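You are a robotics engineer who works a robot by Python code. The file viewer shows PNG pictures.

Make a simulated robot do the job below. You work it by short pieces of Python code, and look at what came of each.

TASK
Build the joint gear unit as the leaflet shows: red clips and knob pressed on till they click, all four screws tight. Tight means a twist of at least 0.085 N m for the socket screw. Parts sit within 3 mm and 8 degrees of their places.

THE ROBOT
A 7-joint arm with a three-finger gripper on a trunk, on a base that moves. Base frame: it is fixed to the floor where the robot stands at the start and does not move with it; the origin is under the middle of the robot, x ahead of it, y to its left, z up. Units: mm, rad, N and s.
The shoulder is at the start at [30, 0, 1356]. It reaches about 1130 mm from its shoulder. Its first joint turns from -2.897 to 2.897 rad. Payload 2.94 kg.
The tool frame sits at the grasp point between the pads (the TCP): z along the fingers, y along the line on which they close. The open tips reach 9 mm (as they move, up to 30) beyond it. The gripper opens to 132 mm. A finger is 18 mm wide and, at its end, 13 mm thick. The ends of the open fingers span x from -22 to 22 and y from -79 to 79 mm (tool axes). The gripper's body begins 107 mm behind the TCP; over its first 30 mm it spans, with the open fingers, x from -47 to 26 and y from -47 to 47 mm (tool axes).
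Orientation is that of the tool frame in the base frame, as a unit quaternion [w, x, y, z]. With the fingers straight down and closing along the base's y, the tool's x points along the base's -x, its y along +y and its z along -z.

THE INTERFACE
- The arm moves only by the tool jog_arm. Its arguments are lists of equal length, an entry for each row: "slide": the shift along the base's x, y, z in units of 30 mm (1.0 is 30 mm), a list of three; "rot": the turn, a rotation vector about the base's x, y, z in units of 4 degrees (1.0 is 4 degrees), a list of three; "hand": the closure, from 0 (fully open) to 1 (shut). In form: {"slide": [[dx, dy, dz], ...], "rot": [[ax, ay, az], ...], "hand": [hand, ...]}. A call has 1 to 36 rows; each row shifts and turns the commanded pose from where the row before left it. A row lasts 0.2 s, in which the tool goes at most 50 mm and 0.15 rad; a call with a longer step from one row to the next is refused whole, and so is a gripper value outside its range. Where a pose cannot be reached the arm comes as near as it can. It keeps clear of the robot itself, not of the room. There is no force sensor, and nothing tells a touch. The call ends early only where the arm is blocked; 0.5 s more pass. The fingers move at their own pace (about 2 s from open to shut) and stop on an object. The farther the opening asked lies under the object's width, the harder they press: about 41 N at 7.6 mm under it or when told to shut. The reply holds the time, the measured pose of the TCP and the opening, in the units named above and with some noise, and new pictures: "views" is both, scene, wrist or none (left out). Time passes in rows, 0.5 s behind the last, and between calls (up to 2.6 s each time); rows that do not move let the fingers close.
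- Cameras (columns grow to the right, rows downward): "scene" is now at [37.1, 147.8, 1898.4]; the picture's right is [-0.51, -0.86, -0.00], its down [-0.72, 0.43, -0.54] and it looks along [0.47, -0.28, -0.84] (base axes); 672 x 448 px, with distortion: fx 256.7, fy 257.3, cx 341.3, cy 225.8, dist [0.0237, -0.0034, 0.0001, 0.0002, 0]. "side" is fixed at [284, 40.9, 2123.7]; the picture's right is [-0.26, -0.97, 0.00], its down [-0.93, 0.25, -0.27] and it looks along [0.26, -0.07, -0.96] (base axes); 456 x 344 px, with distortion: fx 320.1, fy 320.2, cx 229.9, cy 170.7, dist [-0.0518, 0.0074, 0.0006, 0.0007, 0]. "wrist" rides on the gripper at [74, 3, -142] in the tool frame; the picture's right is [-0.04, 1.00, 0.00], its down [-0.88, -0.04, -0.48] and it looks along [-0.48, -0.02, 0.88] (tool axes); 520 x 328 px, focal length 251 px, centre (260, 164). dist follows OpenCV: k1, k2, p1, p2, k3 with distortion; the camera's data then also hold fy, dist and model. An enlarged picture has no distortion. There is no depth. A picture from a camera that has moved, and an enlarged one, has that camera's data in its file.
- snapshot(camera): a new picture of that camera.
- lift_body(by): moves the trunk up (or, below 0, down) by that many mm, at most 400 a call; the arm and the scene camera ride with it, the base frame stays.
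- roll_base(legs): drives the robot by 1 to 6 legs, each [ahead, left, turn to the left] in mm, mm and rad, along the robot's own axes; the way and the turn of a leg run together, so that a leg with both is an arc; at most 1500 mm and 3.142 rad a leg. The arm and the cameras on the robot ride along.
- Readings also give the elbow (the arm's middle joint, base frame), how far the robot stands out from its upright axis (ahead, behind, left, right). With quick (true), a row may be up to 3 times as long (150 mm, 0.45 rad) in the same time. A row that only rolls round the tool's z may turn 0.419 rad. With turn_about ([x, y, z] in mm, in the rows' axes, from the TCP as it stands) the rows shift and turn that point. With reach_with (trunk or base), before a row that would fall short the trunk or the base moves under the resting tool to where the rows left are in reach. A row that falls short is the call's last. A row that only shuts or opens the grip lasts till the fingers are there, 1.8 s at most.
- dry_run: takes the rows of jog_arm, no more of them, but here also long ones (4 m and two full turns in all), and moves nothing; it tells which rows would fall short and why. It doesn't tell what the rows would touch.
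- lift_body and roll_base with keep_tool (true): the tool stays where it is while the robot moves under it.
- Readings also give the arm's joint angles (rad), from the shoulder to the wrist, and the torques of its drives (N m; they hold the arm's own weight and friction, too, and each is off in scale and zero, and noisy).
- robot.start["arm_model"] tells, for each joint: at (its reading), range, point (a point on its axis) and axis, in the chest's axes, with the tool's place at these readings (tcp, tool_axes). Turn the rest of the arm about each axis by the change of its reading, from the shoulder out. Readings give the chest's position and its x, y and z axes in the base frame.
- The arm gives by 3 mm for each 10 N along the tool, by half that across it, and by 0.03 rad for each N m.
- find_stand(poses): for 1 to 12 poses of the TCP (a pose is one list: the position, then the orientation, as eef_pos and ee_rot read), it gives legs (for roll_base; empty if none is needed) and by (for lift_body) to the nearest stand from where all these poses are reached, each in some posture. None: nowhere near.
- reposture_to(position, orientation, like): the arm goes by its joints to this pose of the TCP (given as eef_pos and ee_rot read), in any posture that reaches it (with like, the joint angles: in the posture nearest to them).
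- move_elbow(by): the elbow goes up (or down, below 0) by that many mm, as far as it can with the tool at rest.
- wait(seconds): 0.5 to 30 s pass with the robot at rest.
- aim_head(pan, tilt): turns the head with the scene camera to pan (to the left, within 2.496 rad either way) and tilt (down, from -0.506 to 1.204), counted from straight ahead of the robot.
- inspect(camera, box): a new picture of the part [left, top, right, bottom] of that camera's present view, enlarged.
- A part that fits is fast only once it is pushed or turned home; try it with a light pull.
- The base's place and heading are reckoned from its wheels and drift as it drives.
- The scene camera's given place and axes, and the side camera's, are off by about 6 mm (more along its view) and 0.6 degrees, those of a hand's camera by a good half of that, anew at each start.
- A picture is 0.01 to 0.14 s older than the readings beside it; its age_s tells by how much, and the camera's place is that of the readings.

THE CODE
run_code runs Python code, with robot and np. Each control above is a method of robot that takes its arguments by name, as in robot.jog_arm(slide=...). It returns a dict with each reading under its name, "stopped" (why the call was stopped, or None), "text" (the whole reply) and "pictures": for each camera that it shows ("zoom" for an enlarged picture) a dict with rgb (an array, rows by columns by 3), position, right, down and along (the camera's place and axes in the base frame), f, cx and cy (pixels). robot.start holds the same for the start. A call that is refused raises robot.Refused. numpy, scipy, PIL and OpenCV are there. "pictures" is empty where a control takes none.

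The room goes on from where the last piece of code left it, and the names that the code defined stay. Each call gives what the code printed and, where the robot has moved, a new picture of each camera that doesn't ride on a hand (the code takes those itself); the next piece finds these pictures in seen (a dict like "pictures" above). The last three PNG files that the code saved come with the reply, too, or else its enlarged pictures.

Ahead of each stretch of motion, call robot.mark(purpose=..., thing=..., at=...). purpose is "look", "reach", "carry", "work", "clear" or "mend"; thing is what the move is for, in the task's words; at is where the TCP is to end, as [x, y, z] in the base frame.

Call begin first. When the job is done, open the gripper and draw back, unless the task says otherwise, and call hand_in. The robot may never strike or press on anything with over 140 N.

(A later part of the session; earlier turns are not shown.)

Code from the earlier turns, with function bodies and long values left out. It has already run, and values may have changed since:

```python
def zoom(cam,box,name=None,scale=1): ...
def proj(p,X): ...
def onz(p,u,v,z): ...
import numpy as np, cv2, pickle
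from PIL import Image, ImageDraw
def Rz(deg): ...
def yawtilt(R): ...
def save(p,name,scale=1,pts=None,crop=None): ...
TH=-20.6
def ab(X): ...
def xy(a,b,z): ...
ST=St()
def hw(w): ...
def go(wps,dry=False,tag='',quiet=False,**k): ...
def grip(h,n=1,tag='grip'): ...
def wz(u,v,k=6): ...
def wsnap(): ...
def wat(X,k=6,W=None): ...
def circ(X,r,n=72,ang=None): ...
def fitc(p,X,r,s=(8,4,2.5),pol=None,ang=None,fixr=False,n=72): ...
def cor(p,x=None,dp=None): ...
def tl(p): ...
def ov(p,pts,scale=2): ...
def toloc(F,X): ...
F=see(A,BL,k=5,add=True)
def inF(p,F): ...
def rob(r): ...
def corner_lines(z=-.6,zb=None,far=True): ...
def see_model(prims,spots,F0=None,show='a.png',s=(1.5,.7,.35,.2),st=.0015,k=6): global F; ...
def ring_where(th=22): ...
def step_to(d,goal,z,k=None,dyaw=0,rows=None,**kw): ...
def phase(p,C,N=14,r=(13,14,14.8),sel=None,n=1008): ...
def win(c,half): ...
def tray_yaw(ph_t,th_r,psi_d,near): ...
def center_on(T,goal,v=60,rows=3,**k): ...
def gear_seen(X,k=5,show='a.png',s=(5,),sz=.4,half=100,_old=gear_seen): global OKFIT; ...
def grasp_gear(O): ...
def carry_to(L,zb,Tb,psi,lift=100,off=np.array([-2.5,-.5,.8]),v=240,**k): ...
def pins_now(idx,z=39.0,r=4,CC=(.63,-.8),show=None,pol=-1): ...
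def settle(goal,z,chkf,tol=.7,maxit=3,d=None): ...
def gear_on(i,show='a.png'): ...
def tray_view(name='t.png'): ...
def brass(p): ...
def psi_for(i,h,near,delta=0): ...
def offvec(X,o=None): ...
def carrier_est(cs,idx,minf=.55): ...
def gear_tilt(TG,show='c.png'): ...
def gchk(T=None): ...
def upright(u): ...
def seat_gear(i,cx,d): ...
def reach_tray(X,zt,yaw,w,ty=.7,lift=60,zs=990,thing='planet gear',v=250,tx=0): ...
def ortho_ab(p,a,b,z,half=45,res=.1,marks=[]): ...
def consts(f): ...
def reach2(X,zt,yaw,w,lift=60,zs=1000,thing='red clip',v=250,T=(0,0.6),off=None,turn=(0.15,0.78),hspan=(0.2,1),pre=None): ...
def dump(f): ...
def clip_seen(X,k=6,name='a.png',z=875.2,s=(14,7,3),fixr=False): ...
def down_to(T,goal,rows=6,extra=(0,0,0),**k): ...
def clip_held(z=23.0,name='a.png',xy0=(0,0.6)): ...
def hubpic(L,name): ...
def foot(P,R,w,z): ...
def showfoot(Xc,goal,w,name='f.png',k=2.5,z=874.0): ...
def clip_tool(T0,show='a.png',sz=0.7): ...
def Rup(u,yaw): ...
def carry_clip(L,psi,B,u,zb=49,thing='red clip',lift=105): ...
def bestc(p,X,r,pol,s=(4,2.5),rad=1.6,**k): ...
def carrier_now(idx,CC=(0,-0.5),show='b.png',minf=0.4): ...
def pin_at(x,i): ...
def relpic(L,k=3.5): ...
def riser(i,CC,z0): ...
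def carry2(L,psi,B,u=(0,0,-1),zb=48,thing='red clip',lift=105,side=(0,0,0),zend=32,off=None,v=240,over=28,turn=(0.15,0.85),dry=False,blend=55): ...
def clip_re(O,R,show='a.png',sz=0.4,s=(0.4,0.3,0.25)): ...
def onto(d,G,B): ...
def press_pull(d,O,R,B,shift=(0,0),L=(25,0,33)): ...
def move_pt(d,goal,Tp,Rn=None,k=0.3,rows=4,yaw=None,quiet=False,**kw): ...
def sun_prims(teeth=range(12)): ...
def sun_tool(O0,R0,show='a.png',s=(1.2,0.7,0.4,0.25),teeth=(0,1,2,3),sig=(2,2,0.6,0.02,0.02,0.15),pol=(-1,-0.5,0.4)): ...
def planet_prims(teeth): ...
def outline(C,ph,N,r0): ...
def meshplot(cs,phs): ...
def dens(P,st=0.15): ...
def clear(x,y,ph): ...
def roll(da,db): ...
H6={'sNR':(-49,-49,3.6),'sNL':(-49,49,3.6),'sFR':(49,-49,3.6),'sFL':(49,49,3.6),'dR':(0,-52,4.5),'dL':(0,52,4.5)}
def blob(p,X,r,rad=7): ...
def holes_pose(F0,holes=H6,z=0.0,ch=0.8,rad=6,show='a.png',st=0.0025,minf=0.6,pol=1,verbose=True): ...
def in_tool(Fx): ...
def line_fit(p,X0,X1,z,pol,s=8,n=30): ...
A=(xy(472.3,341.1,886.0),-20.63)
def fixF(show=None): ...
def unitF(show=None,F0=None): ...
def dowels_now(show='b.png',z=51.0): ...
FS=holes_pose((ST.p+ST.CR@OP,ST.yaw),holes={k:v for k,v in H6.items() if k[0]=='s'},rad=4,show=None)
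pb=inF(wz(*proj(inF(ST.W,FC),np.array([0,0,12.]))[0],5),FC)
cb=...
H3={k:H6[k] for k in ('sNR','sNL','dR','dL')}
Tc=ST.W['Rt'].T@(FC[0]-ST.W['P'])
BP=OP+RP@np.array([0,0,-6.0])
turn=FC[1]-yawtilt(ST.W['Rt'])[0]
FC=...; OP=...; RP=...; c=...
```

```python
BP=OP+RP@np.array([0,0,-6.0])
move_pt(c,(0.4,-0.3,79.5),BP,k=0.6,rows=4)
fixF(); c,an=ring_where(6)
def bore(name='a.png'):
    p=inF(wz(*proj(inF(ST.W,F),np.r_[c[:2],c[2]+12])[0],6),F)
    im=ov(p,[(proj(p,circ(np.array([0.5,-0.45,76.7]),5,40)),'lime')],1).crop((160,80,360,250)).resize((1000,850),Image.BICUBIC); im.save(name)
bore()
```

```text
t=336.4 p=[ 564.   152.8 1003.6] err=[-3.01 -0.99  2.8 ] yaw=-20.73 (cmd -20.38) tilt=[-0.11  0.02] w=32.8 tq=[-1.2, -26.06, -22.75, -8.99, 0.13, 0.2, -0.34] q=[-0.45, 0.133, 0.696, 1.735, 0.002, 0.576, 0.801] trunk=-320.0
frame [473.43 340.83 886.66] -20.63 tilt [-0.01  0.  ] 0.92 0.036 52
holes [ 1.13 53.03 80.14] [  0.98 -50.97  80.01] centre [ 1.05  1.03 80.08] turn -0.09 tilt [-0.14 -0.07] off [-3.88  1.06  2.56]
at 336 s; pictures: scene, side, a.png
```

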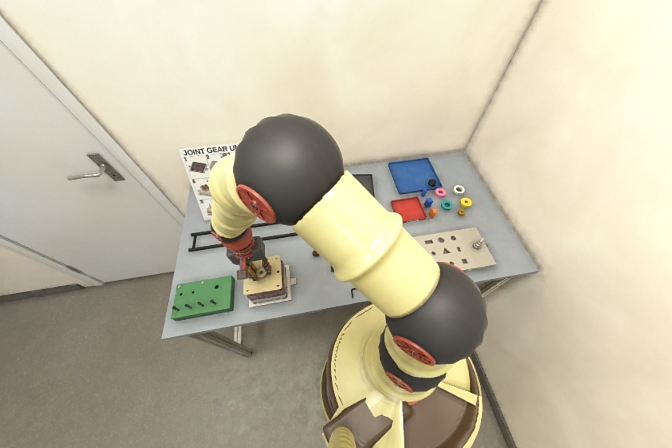

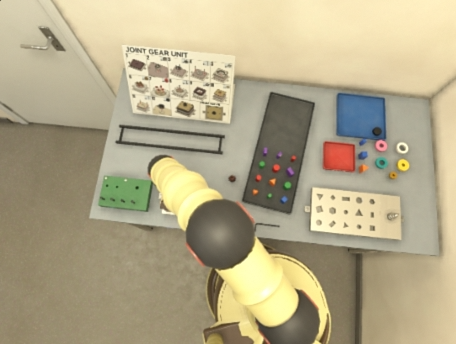

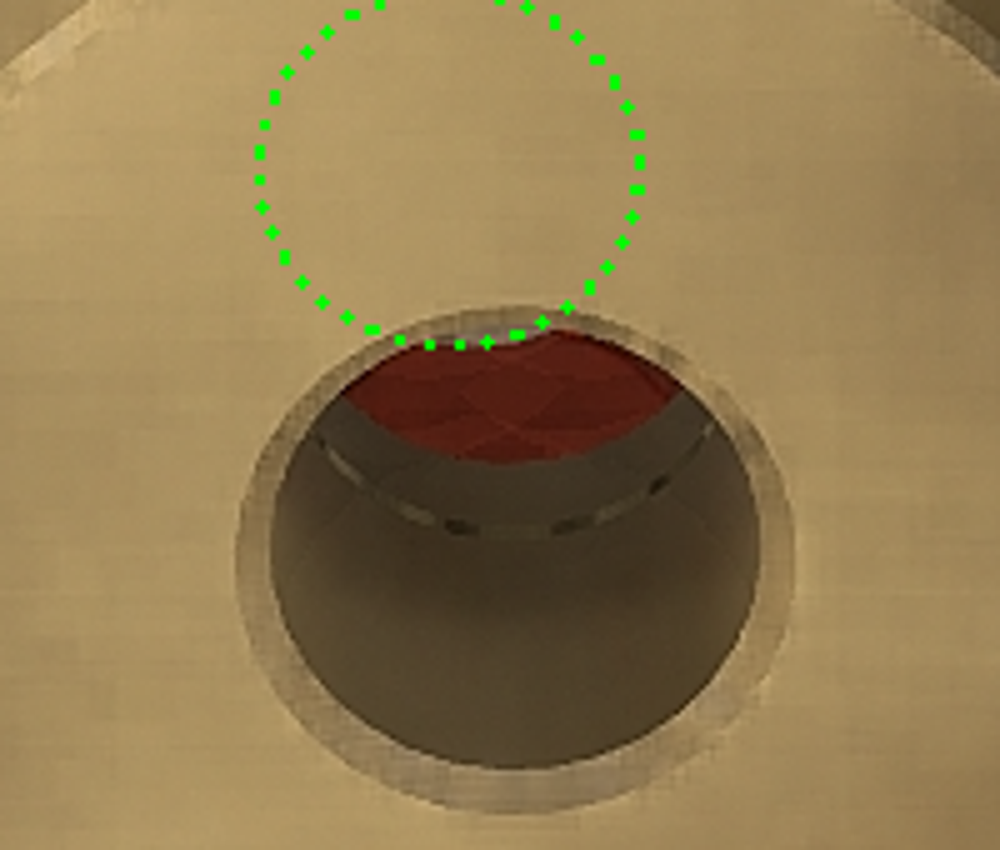

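```python
C1=ST.C+Rz(A[1])@np.array([-0.45,-1.0,-1.0])
go([C1,C1+np.array([0,0,-8.0])],minrows=6,blend=0.5,R=ST.CR)
fixF(); c,an=ring_where(6); bore()
W=ST.W; FC=holes_pose((W['P']+W['Rt']@OP,ST.yaw),holes=H3,rad=3,show=None,st=0.02); O_,R_=in_tool(FC)
```

```text
t=337.9 p=[562.1 149.1 994.6] err=[-4.14 -3.92  2.8 ] yaw=-20.73 (cmd -20.38) tilt=[-0.11  0.02] w=32.8 tq=[-0.73, -26.71, -22.9, -8.7, 0.11, 0.0, -0.38] q=[-0.447, 0.141, 0.709, 1.737, 0.002, 0.553, 0.798] trunk=-320.0
frame [473.53 340.87 887.4 ] -20.44 tilt [0. 0.] 1.0 0.049 63
holes [ 0.72 49.59 70.23] [  0.19 -54.41  70.13] centre [ 0.46 -2.41 70.18] turn -0.29 tilt [-0.15 -0.05] off [-5.71 -0.54  1.67]
frame [473.99 338.49 963.44] yaw -20.77 tilt mrad [-3.6   1.68] res px 0.085
in tool [-0.21  0.76 31.42] tilt [0.04 0.11] turn -0.06
at 338 s; pictures: scene, side, a.png
```

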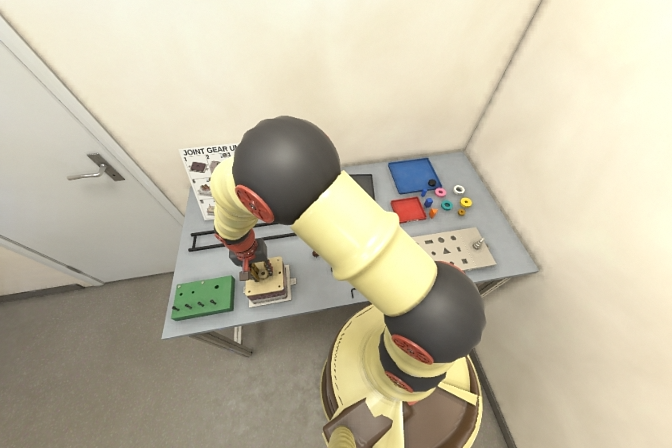

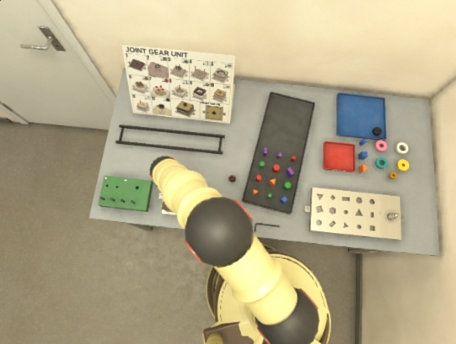

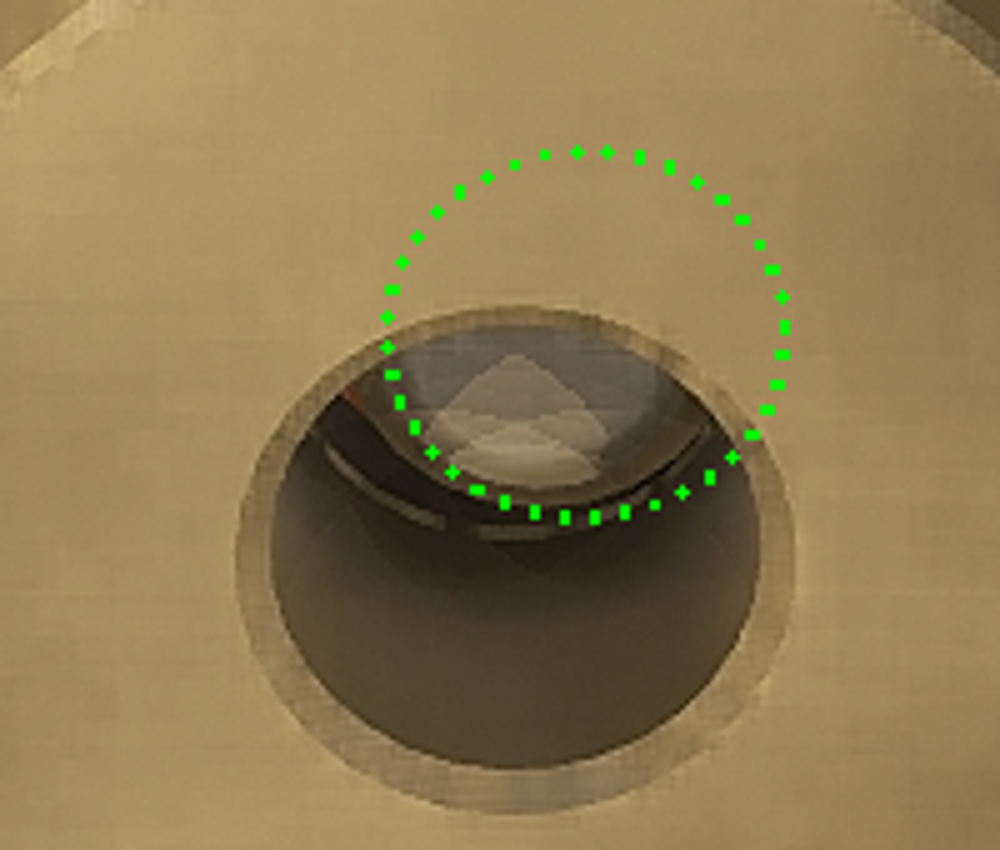

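```python
OFFM=np.array([-4.8,0.3,2.2])
move_pt(c,(0.3,-0.3,53.5),BP,k=0.9,rows=6)
fixF(); c,an=ring_where(6)
DW=dowels_now(z=51.0)
```

```text
t=339.6 p=[562.  150.7 977.6] err=[-4.41 -3.32  2.97] yaw=-20.73 (cmd -20.38) tilt=[-0.11  0.02] w=32.8 tq=[-1.51, -26.53, -23.58, -8.14, 0.07, 0.29, -0.28] q=[-0.449, 0.168, 0.723, 1.724, 0.002, 0.525, 0.799] trunk=-320.0
frame [473.   340.94 886.09] -20.55 tilt [-0.  0.] 0.94 0.039 64
holes [ 0.26 50.52 54.01] [ -0.18 -53.48  53.95] centre [ 0.04 -1.48 53.98] turn -0.24 tilt [-0.09 -0.03] off [-5.88 -0.44  2.63]
 dowel [-0.11 51.72 51.  ] 0.4 3.92
 dowel [ -0.42 -51.62  51.  ] 0.33 3.96
at 340 s; pictures: scene, side, b.png
```

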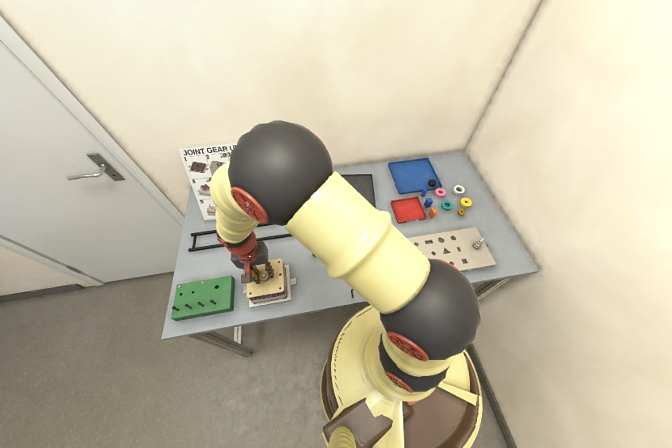

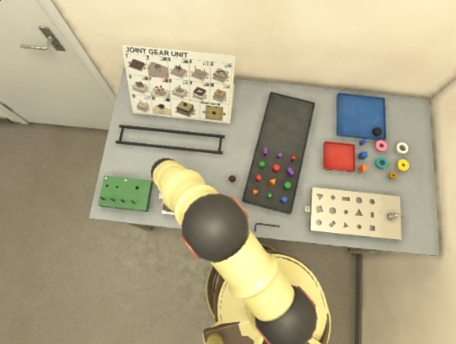

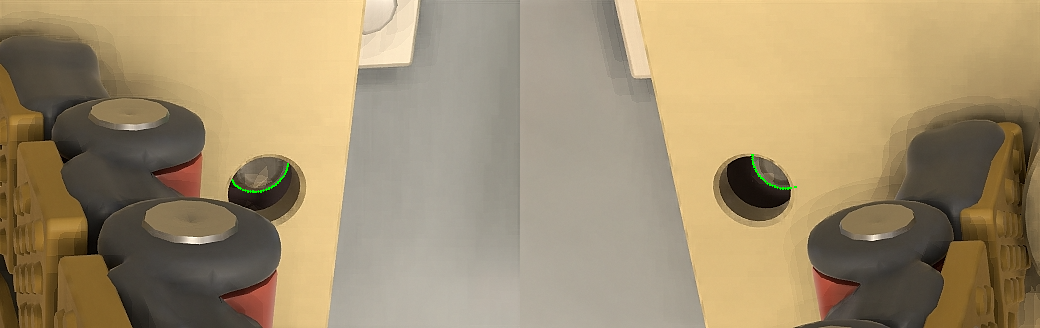

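```python
C1=ST.C+Rz(A[1])@np.array([0,1.1,-0.8])
go([C1,C1+np.array([0,0,-8.0])],minrows=6,blend=0.5,R=ST.CR)
fixF(); c,an=ring_where(6)
W=ST.W; Fb=F; FC=holes_pose((W['P']+W['Rt']@OP,ST.yaw),holes={k:H6[k] for k in ('sNR','sNL')},rad=3,show='a.png',st=0.003); O_,R_=in_tool(FC)
DW=dowels_now(z=50.5)
```

```text
t=341.0 p=[562.4 152.  970.2] err=[-4.39 -3.05  4.37] yaw=-20.73 (cmd -20.38) tilt=[-0.11  0.02] w=32.8 tq=[-1.13, -26.99, -22.76, -8.15, 0.1, 0.03, -0.29] q=[-0.45, 0.182, 0.728, 1.717, 0.002, 0.513, 0.801] trunk=-320.0
frame [472.99 341.74 886.62] -20.46 tilt [0. 0.] 1.0 0.045 64
holes [ 0.21 52.01 46.39] [ -0.32 -51.99  46.34] centre [-0.05  0.01 46.37] turn -0.29 tilt [-0.15 -0.03] off [-5.69 -0.06  3.81]
frame [472.93 341.76 938.86] yaw -20.75 tilt mrad [ 0. -0.] res px 0.0
in tool [-0.21  0.74 31.4 ] tilt [ 0.06 -0.14] turn -0.02
 dowel [ 0.04 51.81 50.5 ] 0.44 3.98
 dowel [ -0.46 -51.88  50.5 ] 0.49 3.96
at 341 s; pictures: scene, side, a.png, b.png
```

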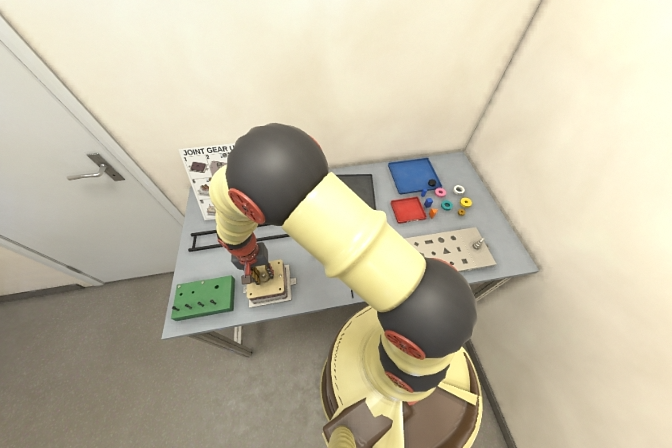

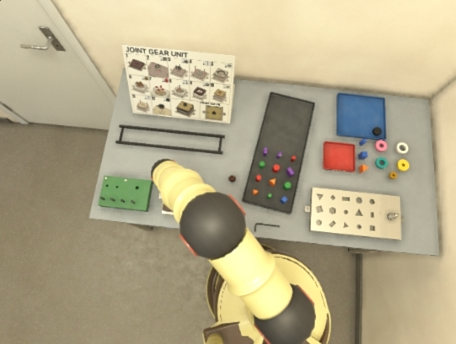

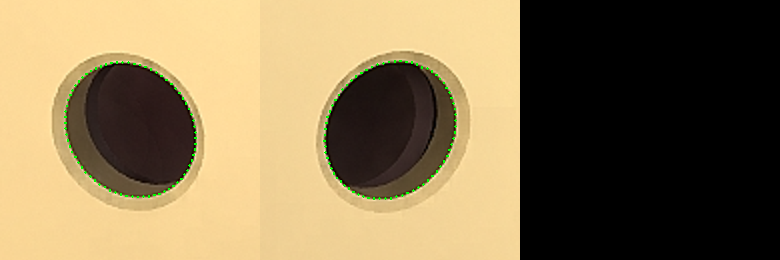

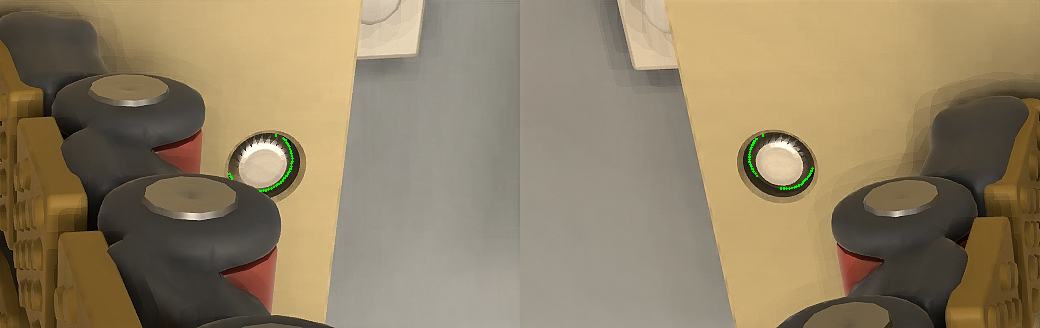

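```python
go([ST.C+np.array([0,0,-1.5])],minrows=2,R=ST.CR,quiet=True)
robot.mark(purpose='clear',thing='cover',at=(ST.p+np.array([0,0,50])).round(1).tolist())
grip(hw(42))
fixF(); Fb=F; W=ST.W
FC=holes_pose((W['P']+W['Rt']@OP,ST.yaw),holes={k:H6[k] for k in ('sNR','sNL')},rad=3,show='a.png',st=0.003); print('cover top in base frame',toloc(Fb,FC[0]),FC[1]-Fb[1])
save(ST.W,'w.png',2)
ps=robot.snapshot(camera='scene')['pictures']['scene']
u,v=proj(ps,xy(440,570,905))[0]; print(u,v)
z=zoom('scene',[int(u-45),int(v-32),int(u+45),int(v+28)],'b.png',1.5)
```

```text
grip t=342.6 p=[563.1 152.1 967.8] err=[-3.69 -2.95  3.47] yaw=-20.73 (cmd -20.38) tilt=[-0.09  0.13] w=41.7 tq=[-0.93, -26.42, -21.79, -6.78, 0.11, 0.01, -0.31] q=[-0.45, 0.187, 0.73, 1.712, 0.002, 0.511, 0.801] trunk=-320.0
frame [473.21 341.33 887.05] -20.48 tilt [ 0.01 -0.  ] 0.94 0.04 64
frame [473.58 342.1  938.2 ] yaw -20.73 tilt mrad [0. 0.] res px 0.0
cover top in base frame [ 0.37  0.77 51.15] -0.25218182595570937
199.11126116334503 302.5633282734747
at 343 s; pictures: scene, side, a.png, w.png, b.png
```

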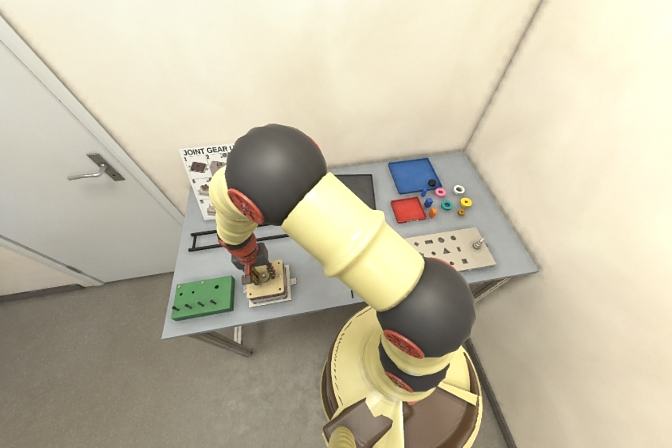

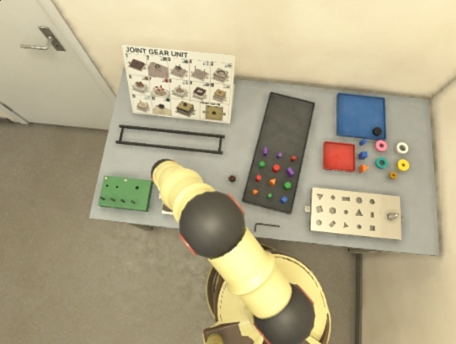

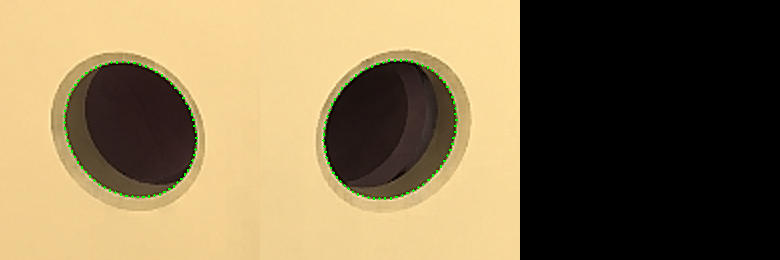

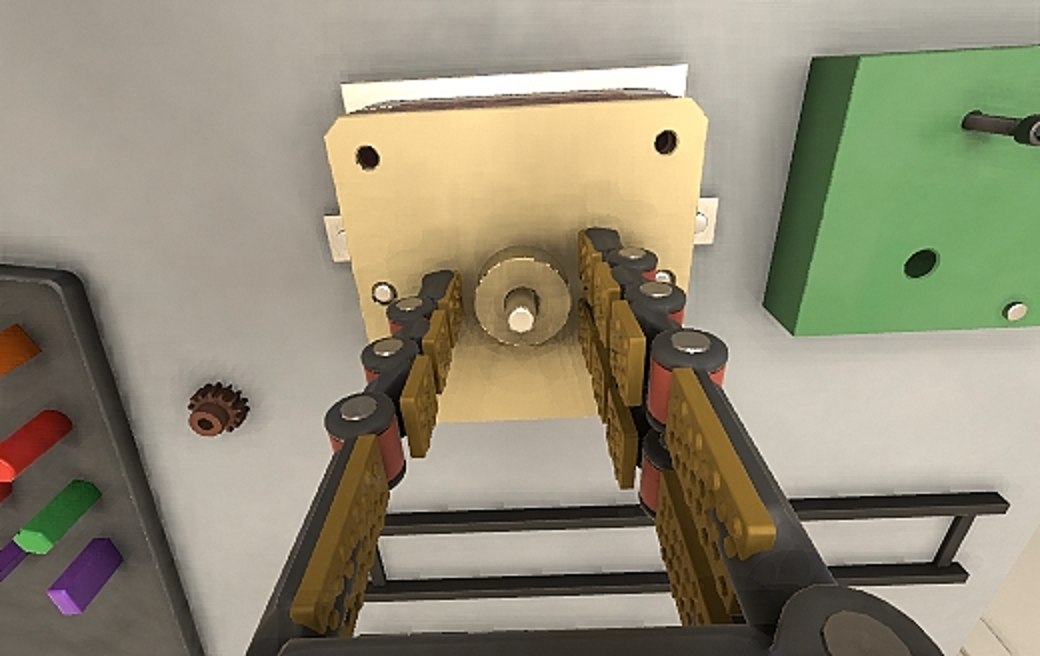

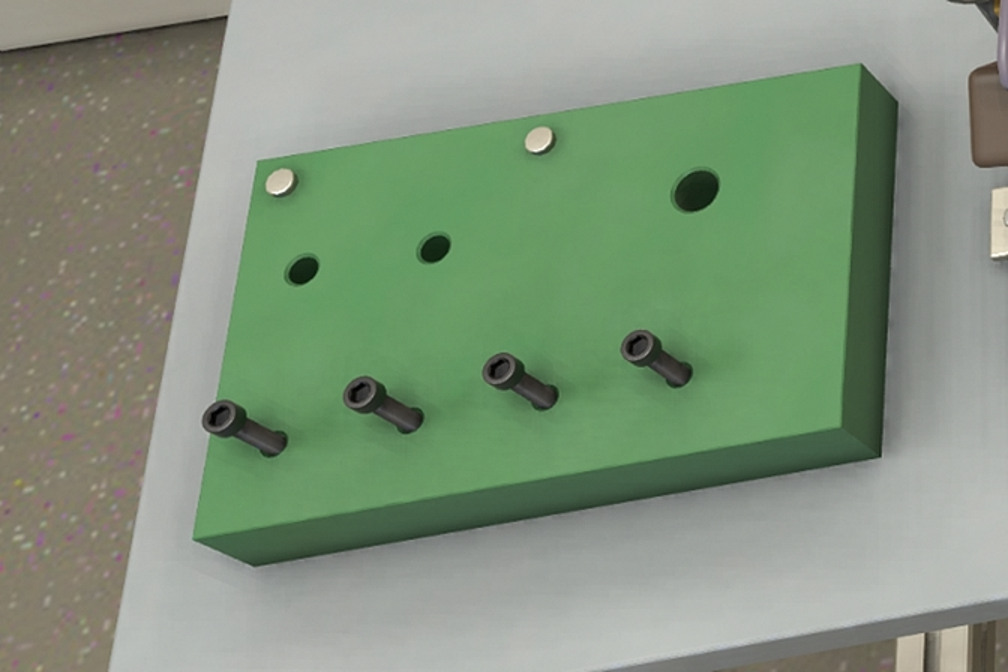

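```python
for (u,v) in [(641,347),(503,371),(364,394),(222,417)]:
    print(ab(np.array(onz(z,(u+.5)/1.5-.5,(v+.5)/1.5-.5,927.4)).ravel()))
W=ST.W; ph=cor(wz(500,66,6)); save(ph,'a.png',1.5)
S1=np.array(onz(W,482,61.5,897.0)).ravel(); print('rack hole 1',ab(S1))
```

```text
[429.08 518.83 927.4 ]
[429.14 558.92 927.4 ]
[429.57 598.96 927.4 ]
[430.15 639.52 927.4 ]
rack hole 1 [429.28 519.12 897.  ]
at 343 s; pictures: a.png
```

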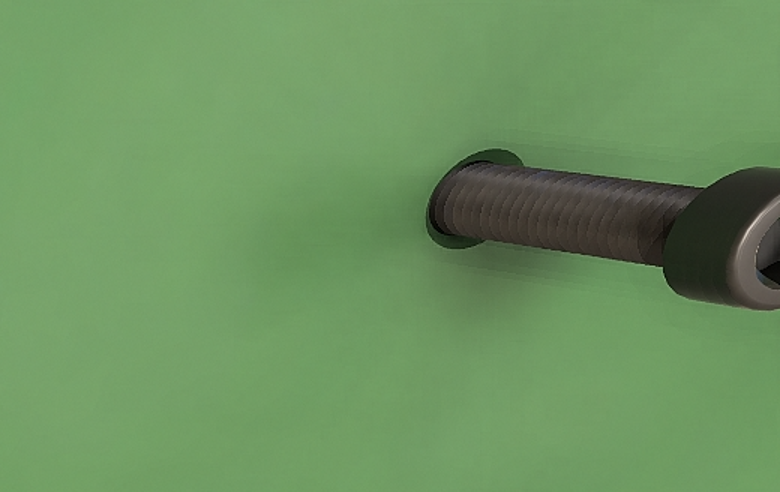

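```python
OFFT=np.array([-3.9,-2.4,2.6])
SX=[xy(429.2,519.3+40*i,927.4) for i in range(4)]
ok=reach_tray(SX[0],969,85,22,tx=0.3,ty=1.6,lift=48,zs=1012,thing='screw')
p=cor(wat(SX[0],6)); ST.W=p
save(p,'a.png',2); save(wsnap(),'w.png',2)
```

```text
would fall short: row 20, 21, 22, 23, 24, 25, 26, 27, 28, 29 (row 20: joint 6 at its end (1 is at the shoulder); short by 21.0 mm and 0.052 rad; no clear posture reaches the last pose from here; with reach_with the robot looks for a place from which the rows are in reach)
at 343 s; pictures: scene, side, a.png, w.png
```

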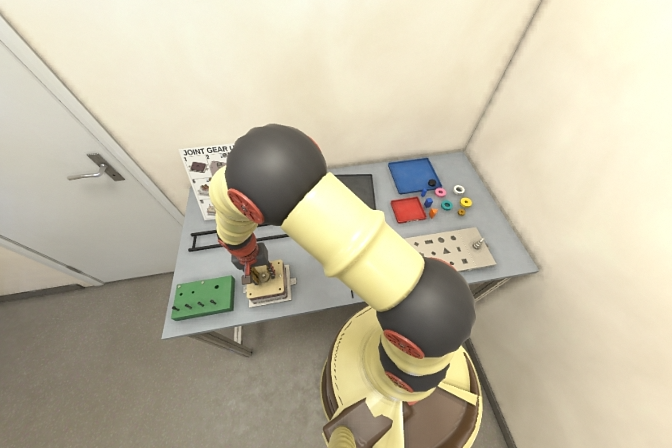

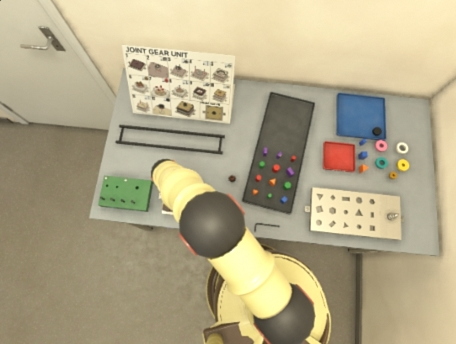

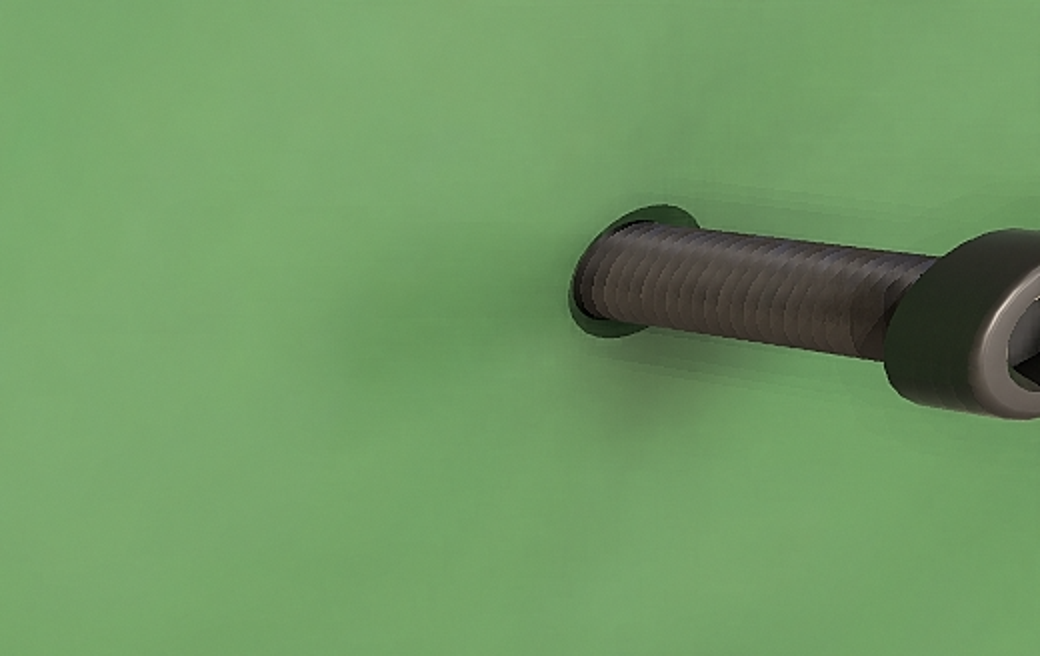

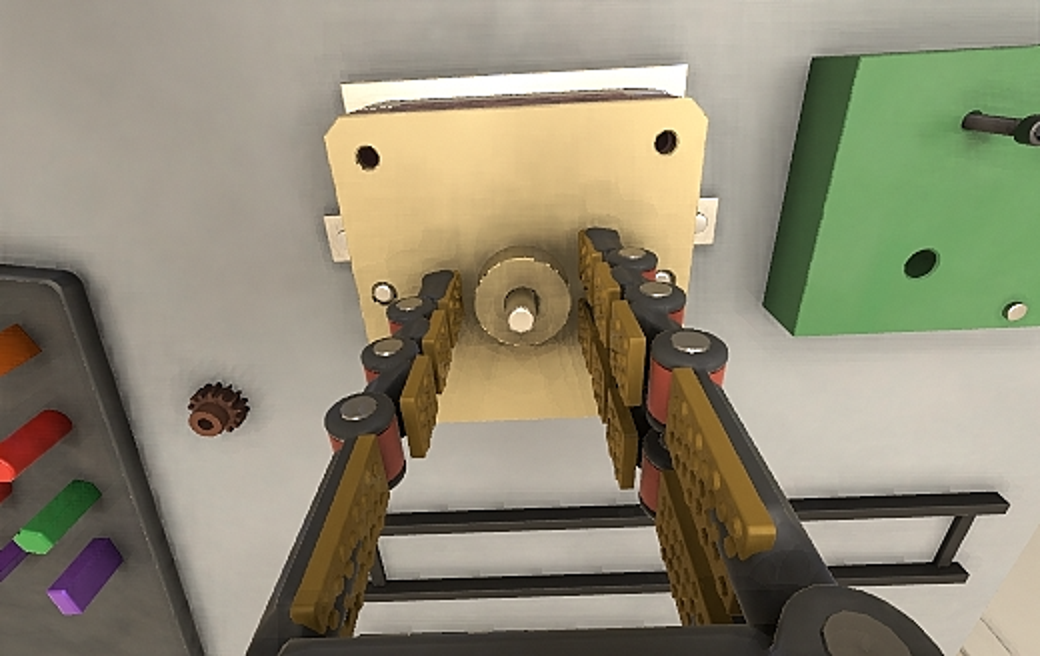

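```python
ok=reach_tray(np.r_[SX[0][:2],0],969,85,22,tx=0.3,ty=1.6,lift=48,zs=1012,thing='screw')
p=cor(wat(SX[0],6)); ST.W=p
save(p,'a.png',2); save(wsnap(),'w.png',2)
```

```text
t=348.8 p=[585.3 334.4 970.4] err=[-4.69 -3.24  4.  ] yaw=84.73 (cmd 85.00) tilt=[0. 0.] w=22.0 tq=[-0.31, -32.67, -24.6, -9.92, 0.14, -0.02, -0.36] q=[-0.71, 0.431, 0.609, 1.417, 0.002, 0.681, -0.777] trunk=-320.0
at 349 s; pictures: scene, side, a.png, w.png
```

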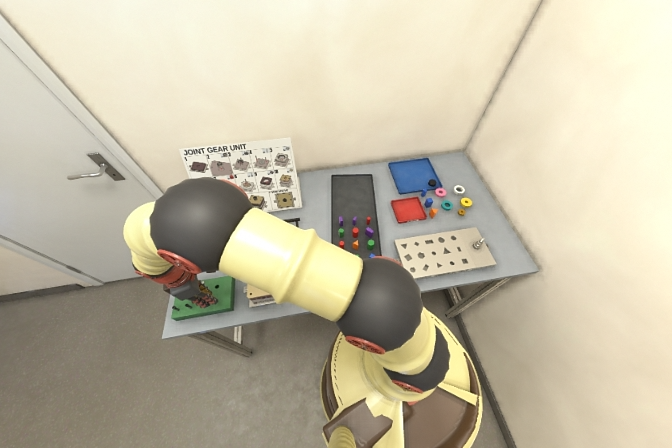

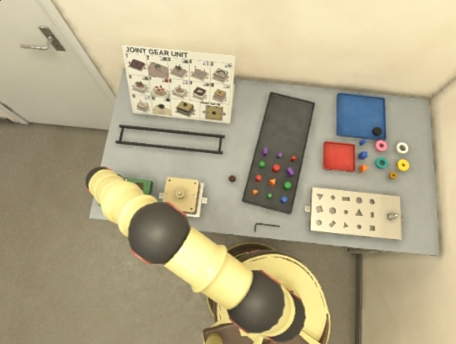

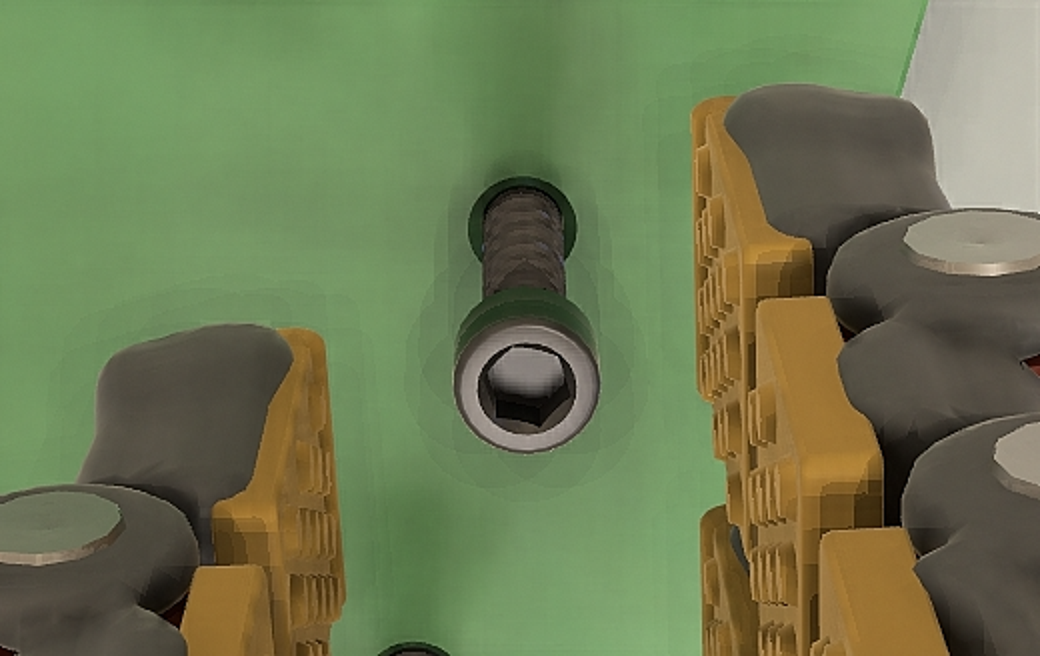

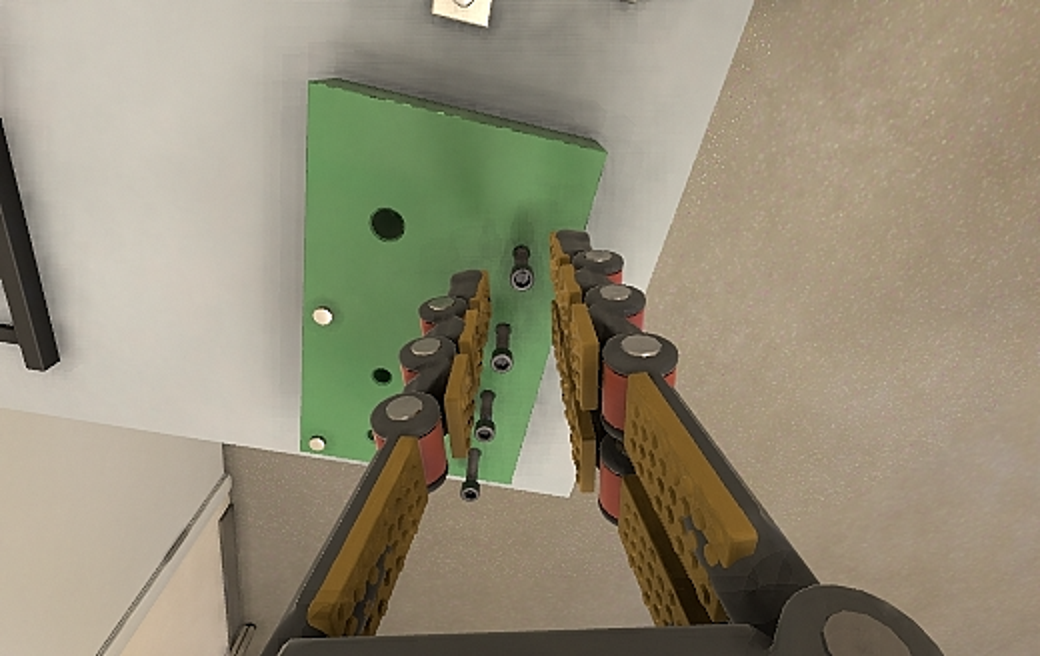

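```python
W=cor(wsnap()); HS=[]
for i,(u,v) in enumerate([(261,139),(251,181),(242.5,215.5),(235,246.5)]):
    p=cor(wz(u,v,6)); X=np.array(onz(W,u,v,927.4)).ravel()
    ci=bestc(p,X,3.35,1,rad=0.8); ci=fitc(p,ci['X'],3.35,s=(3,2.5),pol=1)
    az=np.degrees(np.arctan2(*(p['position']-X)[[1,0]]))
    co=fitc(p,np.r_[ci['X'][:2],926.8],5.0,s=(4,2.5),pol=(-0.5,1,-0.2),ang=az+np.linspace(80,280,40),n=40)
    print(i,ab(ci['X']),round(ci['r'],3),round(ci['frac'],2),'|',ab(co['X']),round(co['r'],3),round(co['frac'],2)); HS.append(ci)
    if i==0: p0=p; c0=co; az0=az
cu=fitc(p0,np.r_[HS[0]['X'][:2],921.4],5.0,s=(5,2.5),pol=1,ang=az0+np.r_[np.linspace(-75,-40,12),np.linspace(40,75,12)],n=24,fixr=True); print('under',ab(cu['X']),cu['frac'])
ch=fitc(p0,np.r_[HS[0]['X'][:2],897],4.2,s=(8,4,2.5),pol=1,ang=az0+np.linspace(-110,110,40),n=40); print('hole',ab(ch['X']),ch['r'],ch['frac'])
save(p0,'a.png',2,pts=[(HS[0]['E'],'lime'),(c0['E'],'red'),(cu['E'],'yellow'),(ch['E'],'blue')])
Th=W['Rt'].T@(HS[0]['X']-W['P']); print(Th,W['P']-ST.C)
```

```text
0 [428.65 521.42 927.4 ] 3.311 1.0 | [428.63 521.49 926.8 ] 4.916 1.0
1 [428.71 561.86 927.4 ] 3.322 1.0 | [428.68 562.03 926.8 ] 4.919 1.0
2 [428.39 601.27 927.4 ] 3.28 0.38 | [428.01 602.23 926.8 ] 4.179 0.57
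3 [428.69 641.61 927.4 ] 3.148 0.57 | [428.83 643.07 926.8 ] 4.893 0.98
under [428.65 521.49 921.4 ] 0.7916666666666666
hole [428.87 521.08 897.  ] 4.123467534297348 1.0
[-2.56  0.86 43.41] [-4.64 -2.96  4.41]
at 349 s; pictures: a.png
```

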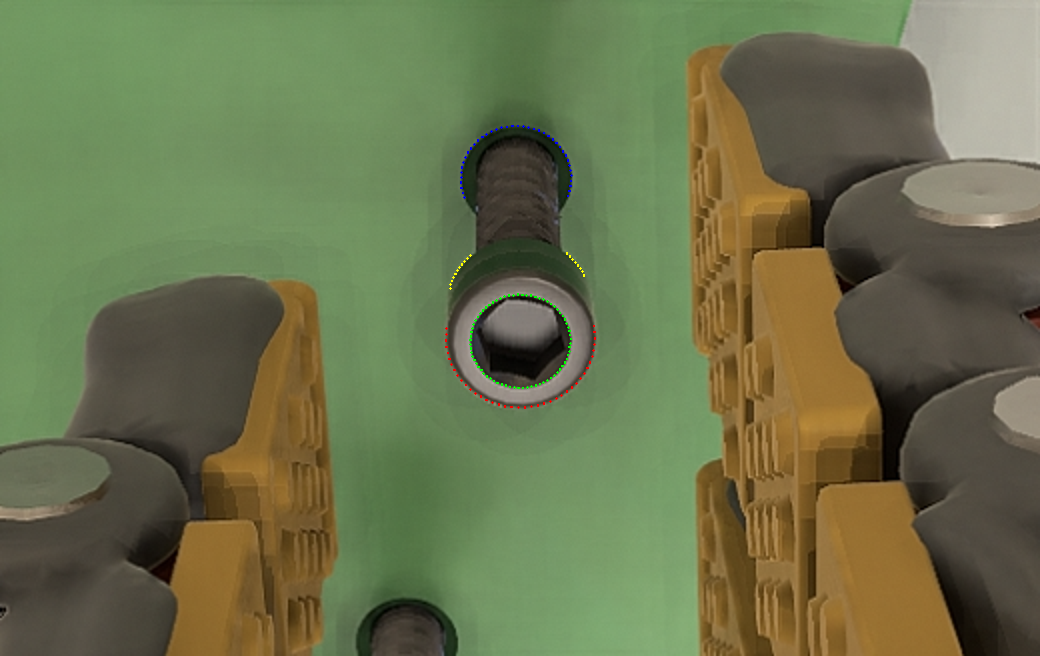

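```python
def head_seen(X,name='a.png',rad=2.4):
    p=cor(wat(X,6)); ST.W=p
    ci=bestc(p,X,3.36,1,rad=rad); ci=fitc(p,ci['X'],3.36,s=(3,2.5),pol=1)
    az=np.degrees(np.arctan2(*(p['position']-X)[[1,0]]))
    co=fitc(p,ci['X']-[0,0,0.6],5.0,s=(4,2.5),pol=None,ang=az+np.linspace(80,280,40),n=40)
    T=p['Rt'].T@(ci['X']-p['P'])
    print('head',ab(ci['X']).round(2),'ri %.3f (%.2f) ro %.3f (%.2f)'%(ci['r'],ci['frac'],co['r'],co['frac']),'tool',T.round(2),'P-C',(p['P']-ST.C).round(2))
    if name: save(p,name,1.6,pts=[(ci['E'],'lime'),(co['E'],'red')])
    return ci,T
ci,Th=head_seen(xy(428.6,522.4,924.9),name=None)
robot.mark(purpose='reach',thing='screw',at=(ci['X']+np.array([0,0,22.3])).round(1).tolist())
down_to(Th,(0.3,1.6,22.5),rows=6,extra=(0,0,0.6))
ci,Th=head_seen(ci['X'])
```

```text
head [428.4  522.41 924.9 ] ri 3.348 (1.00) ro 4.791 (0.75) tool [-3.58  0.83 45.91] P-C [-4.64 -2.96  4.41]
 t=350.6 p=[588.2 338.8 946.2] err=[-2.89 -2.64  2.61] yaw=84.73 (cmd 85.00) tilt=[0. 0.] w=22.0 tq=[-1.35, -34.47, -23.8, -8.97, -0.08, 0.03, -0.25] q=[-0.714, 0.476, 0.618, 1.391, 0.002, 0.654, -0.773] trunk=-320.0
head [429.11 522.05 924.9 ] ri 3.350 (1.00) ro 4.982 (0.78) tool [ 1.89  2.97 21.61] P-C [-2.6  -2.12  2.92]
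at 351 s; pictures: scene, side, a.png
```

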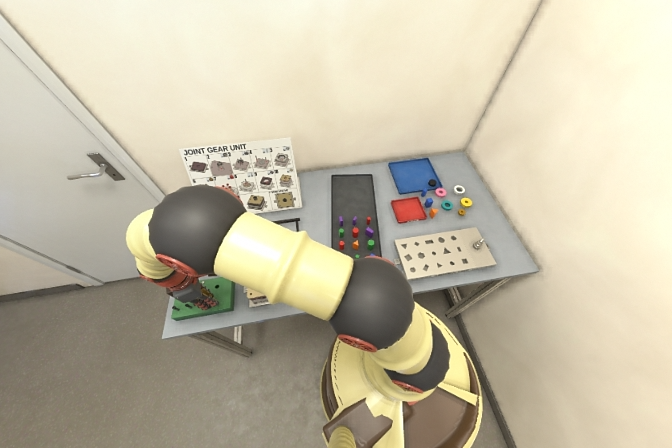

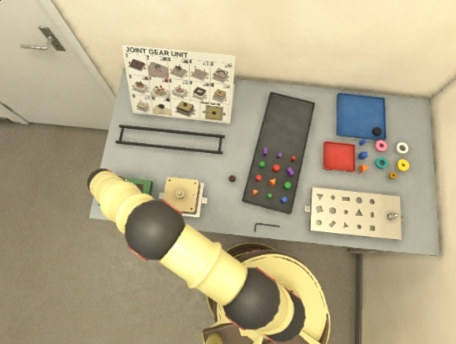

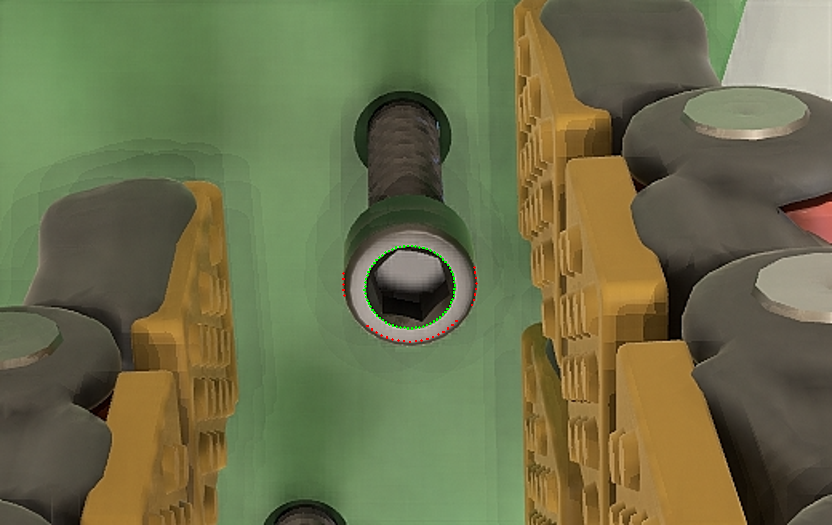

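```python
down_to(Th,(0.3+0.45,1.6+0.35,22.0),rows=2,quiet=True)
ci,Th=head_seen(ci['X'],name=None)
if np.hypot(Th[0]-0.3,Th[1]-1.6)<1.0:
    grip(hw(1.5))
    W=tl(wsnap()); pg=tl(wz(*proj(W,np.array([0,1.3,35.]))[0],6)); save(pg,'b.png',2)
```

```text
head [427.52 523.52 924.9 ] ri 3.373 (1.00) ro 4.834 (0.72) tool [ 0.12  1.36 23.63] P-C [-4.23 -0.75  4.55]
grip t=352.6 p=[587.  338.  946.5] err=[-2.98 -2.4   2.52] yaw=84.73 (cmd 85.00) tilt=[-0.08  0.08] w=6.4 tq=[-1.69, -33.58, -24.77, -9.42, -0.05, 0.09, -0.21] q=[-0.714, 0.471, 0.62, 1.395, 0.0, 0.654, -0.773] trunk=-320.0
at 353 s; pictures: scene, side, b.png
```

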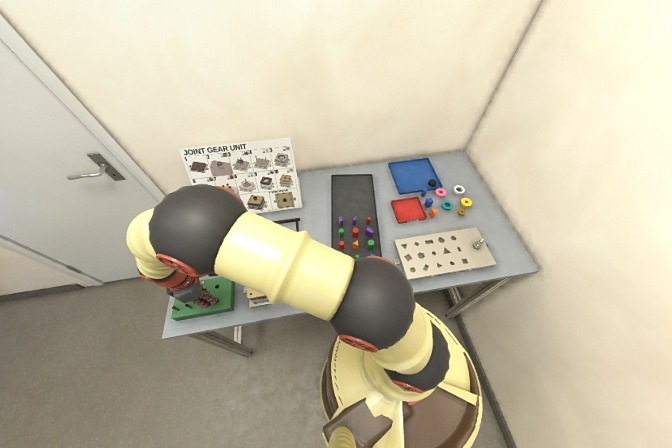

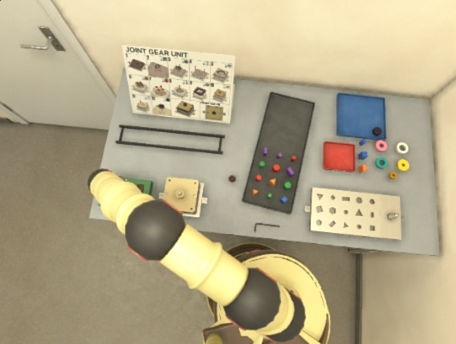

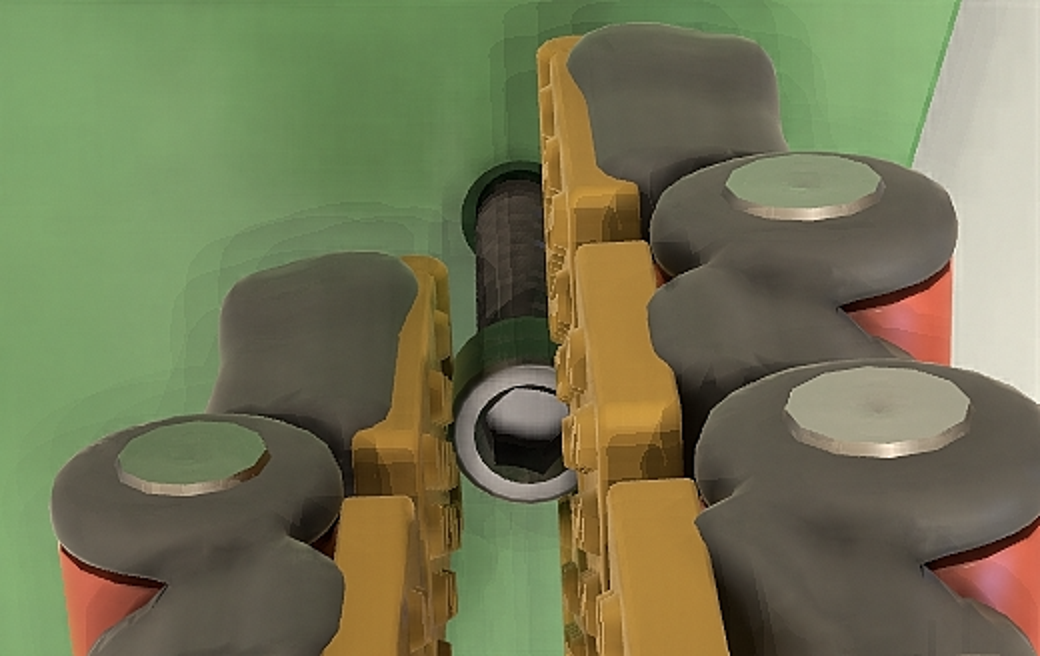

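```python
A=(xy(473.3,341.9,886.2),-20.73); OFFM=np.array([-4.8,0.3,2.2])
HOLE={'NL':(-49,49),'FR':(49,-49),'NR':(-49,-49),'FL':(49,49)}
BT=np.array([0.3,1.6,22.3+63])
carry2(HOLE['NL'],210,BT,(0,0,-1),zb=66,thing='screw',zend=0,over=14,lift=102,v=180,blend=30,turn=(0.2,0.9))
W=tl(wsnap()); pg=tl(wz(*proj(W,np.array([0,1.3,60.]))[0],6)); save(pg,'b.png',2); save(W,'w.png',2)
```

```text
t=358.3 p=[ 536.   218.2 1036.3] err=[-2.78 -1.75  3.  ] yaw=-170.94 (cmd -170.73) tilt=[-0.03  0.34] w=6.4 tq=[-0.91, -25.84, -22.31, -9.32, -0.02, 0.1, -0.26] q=[-0.595, 0.106, 0.658, 1.726, 0.005, 0.653, -2.719] trunk=-320.0
at 358 s; pictures: scene, side, b.png, w.png
```

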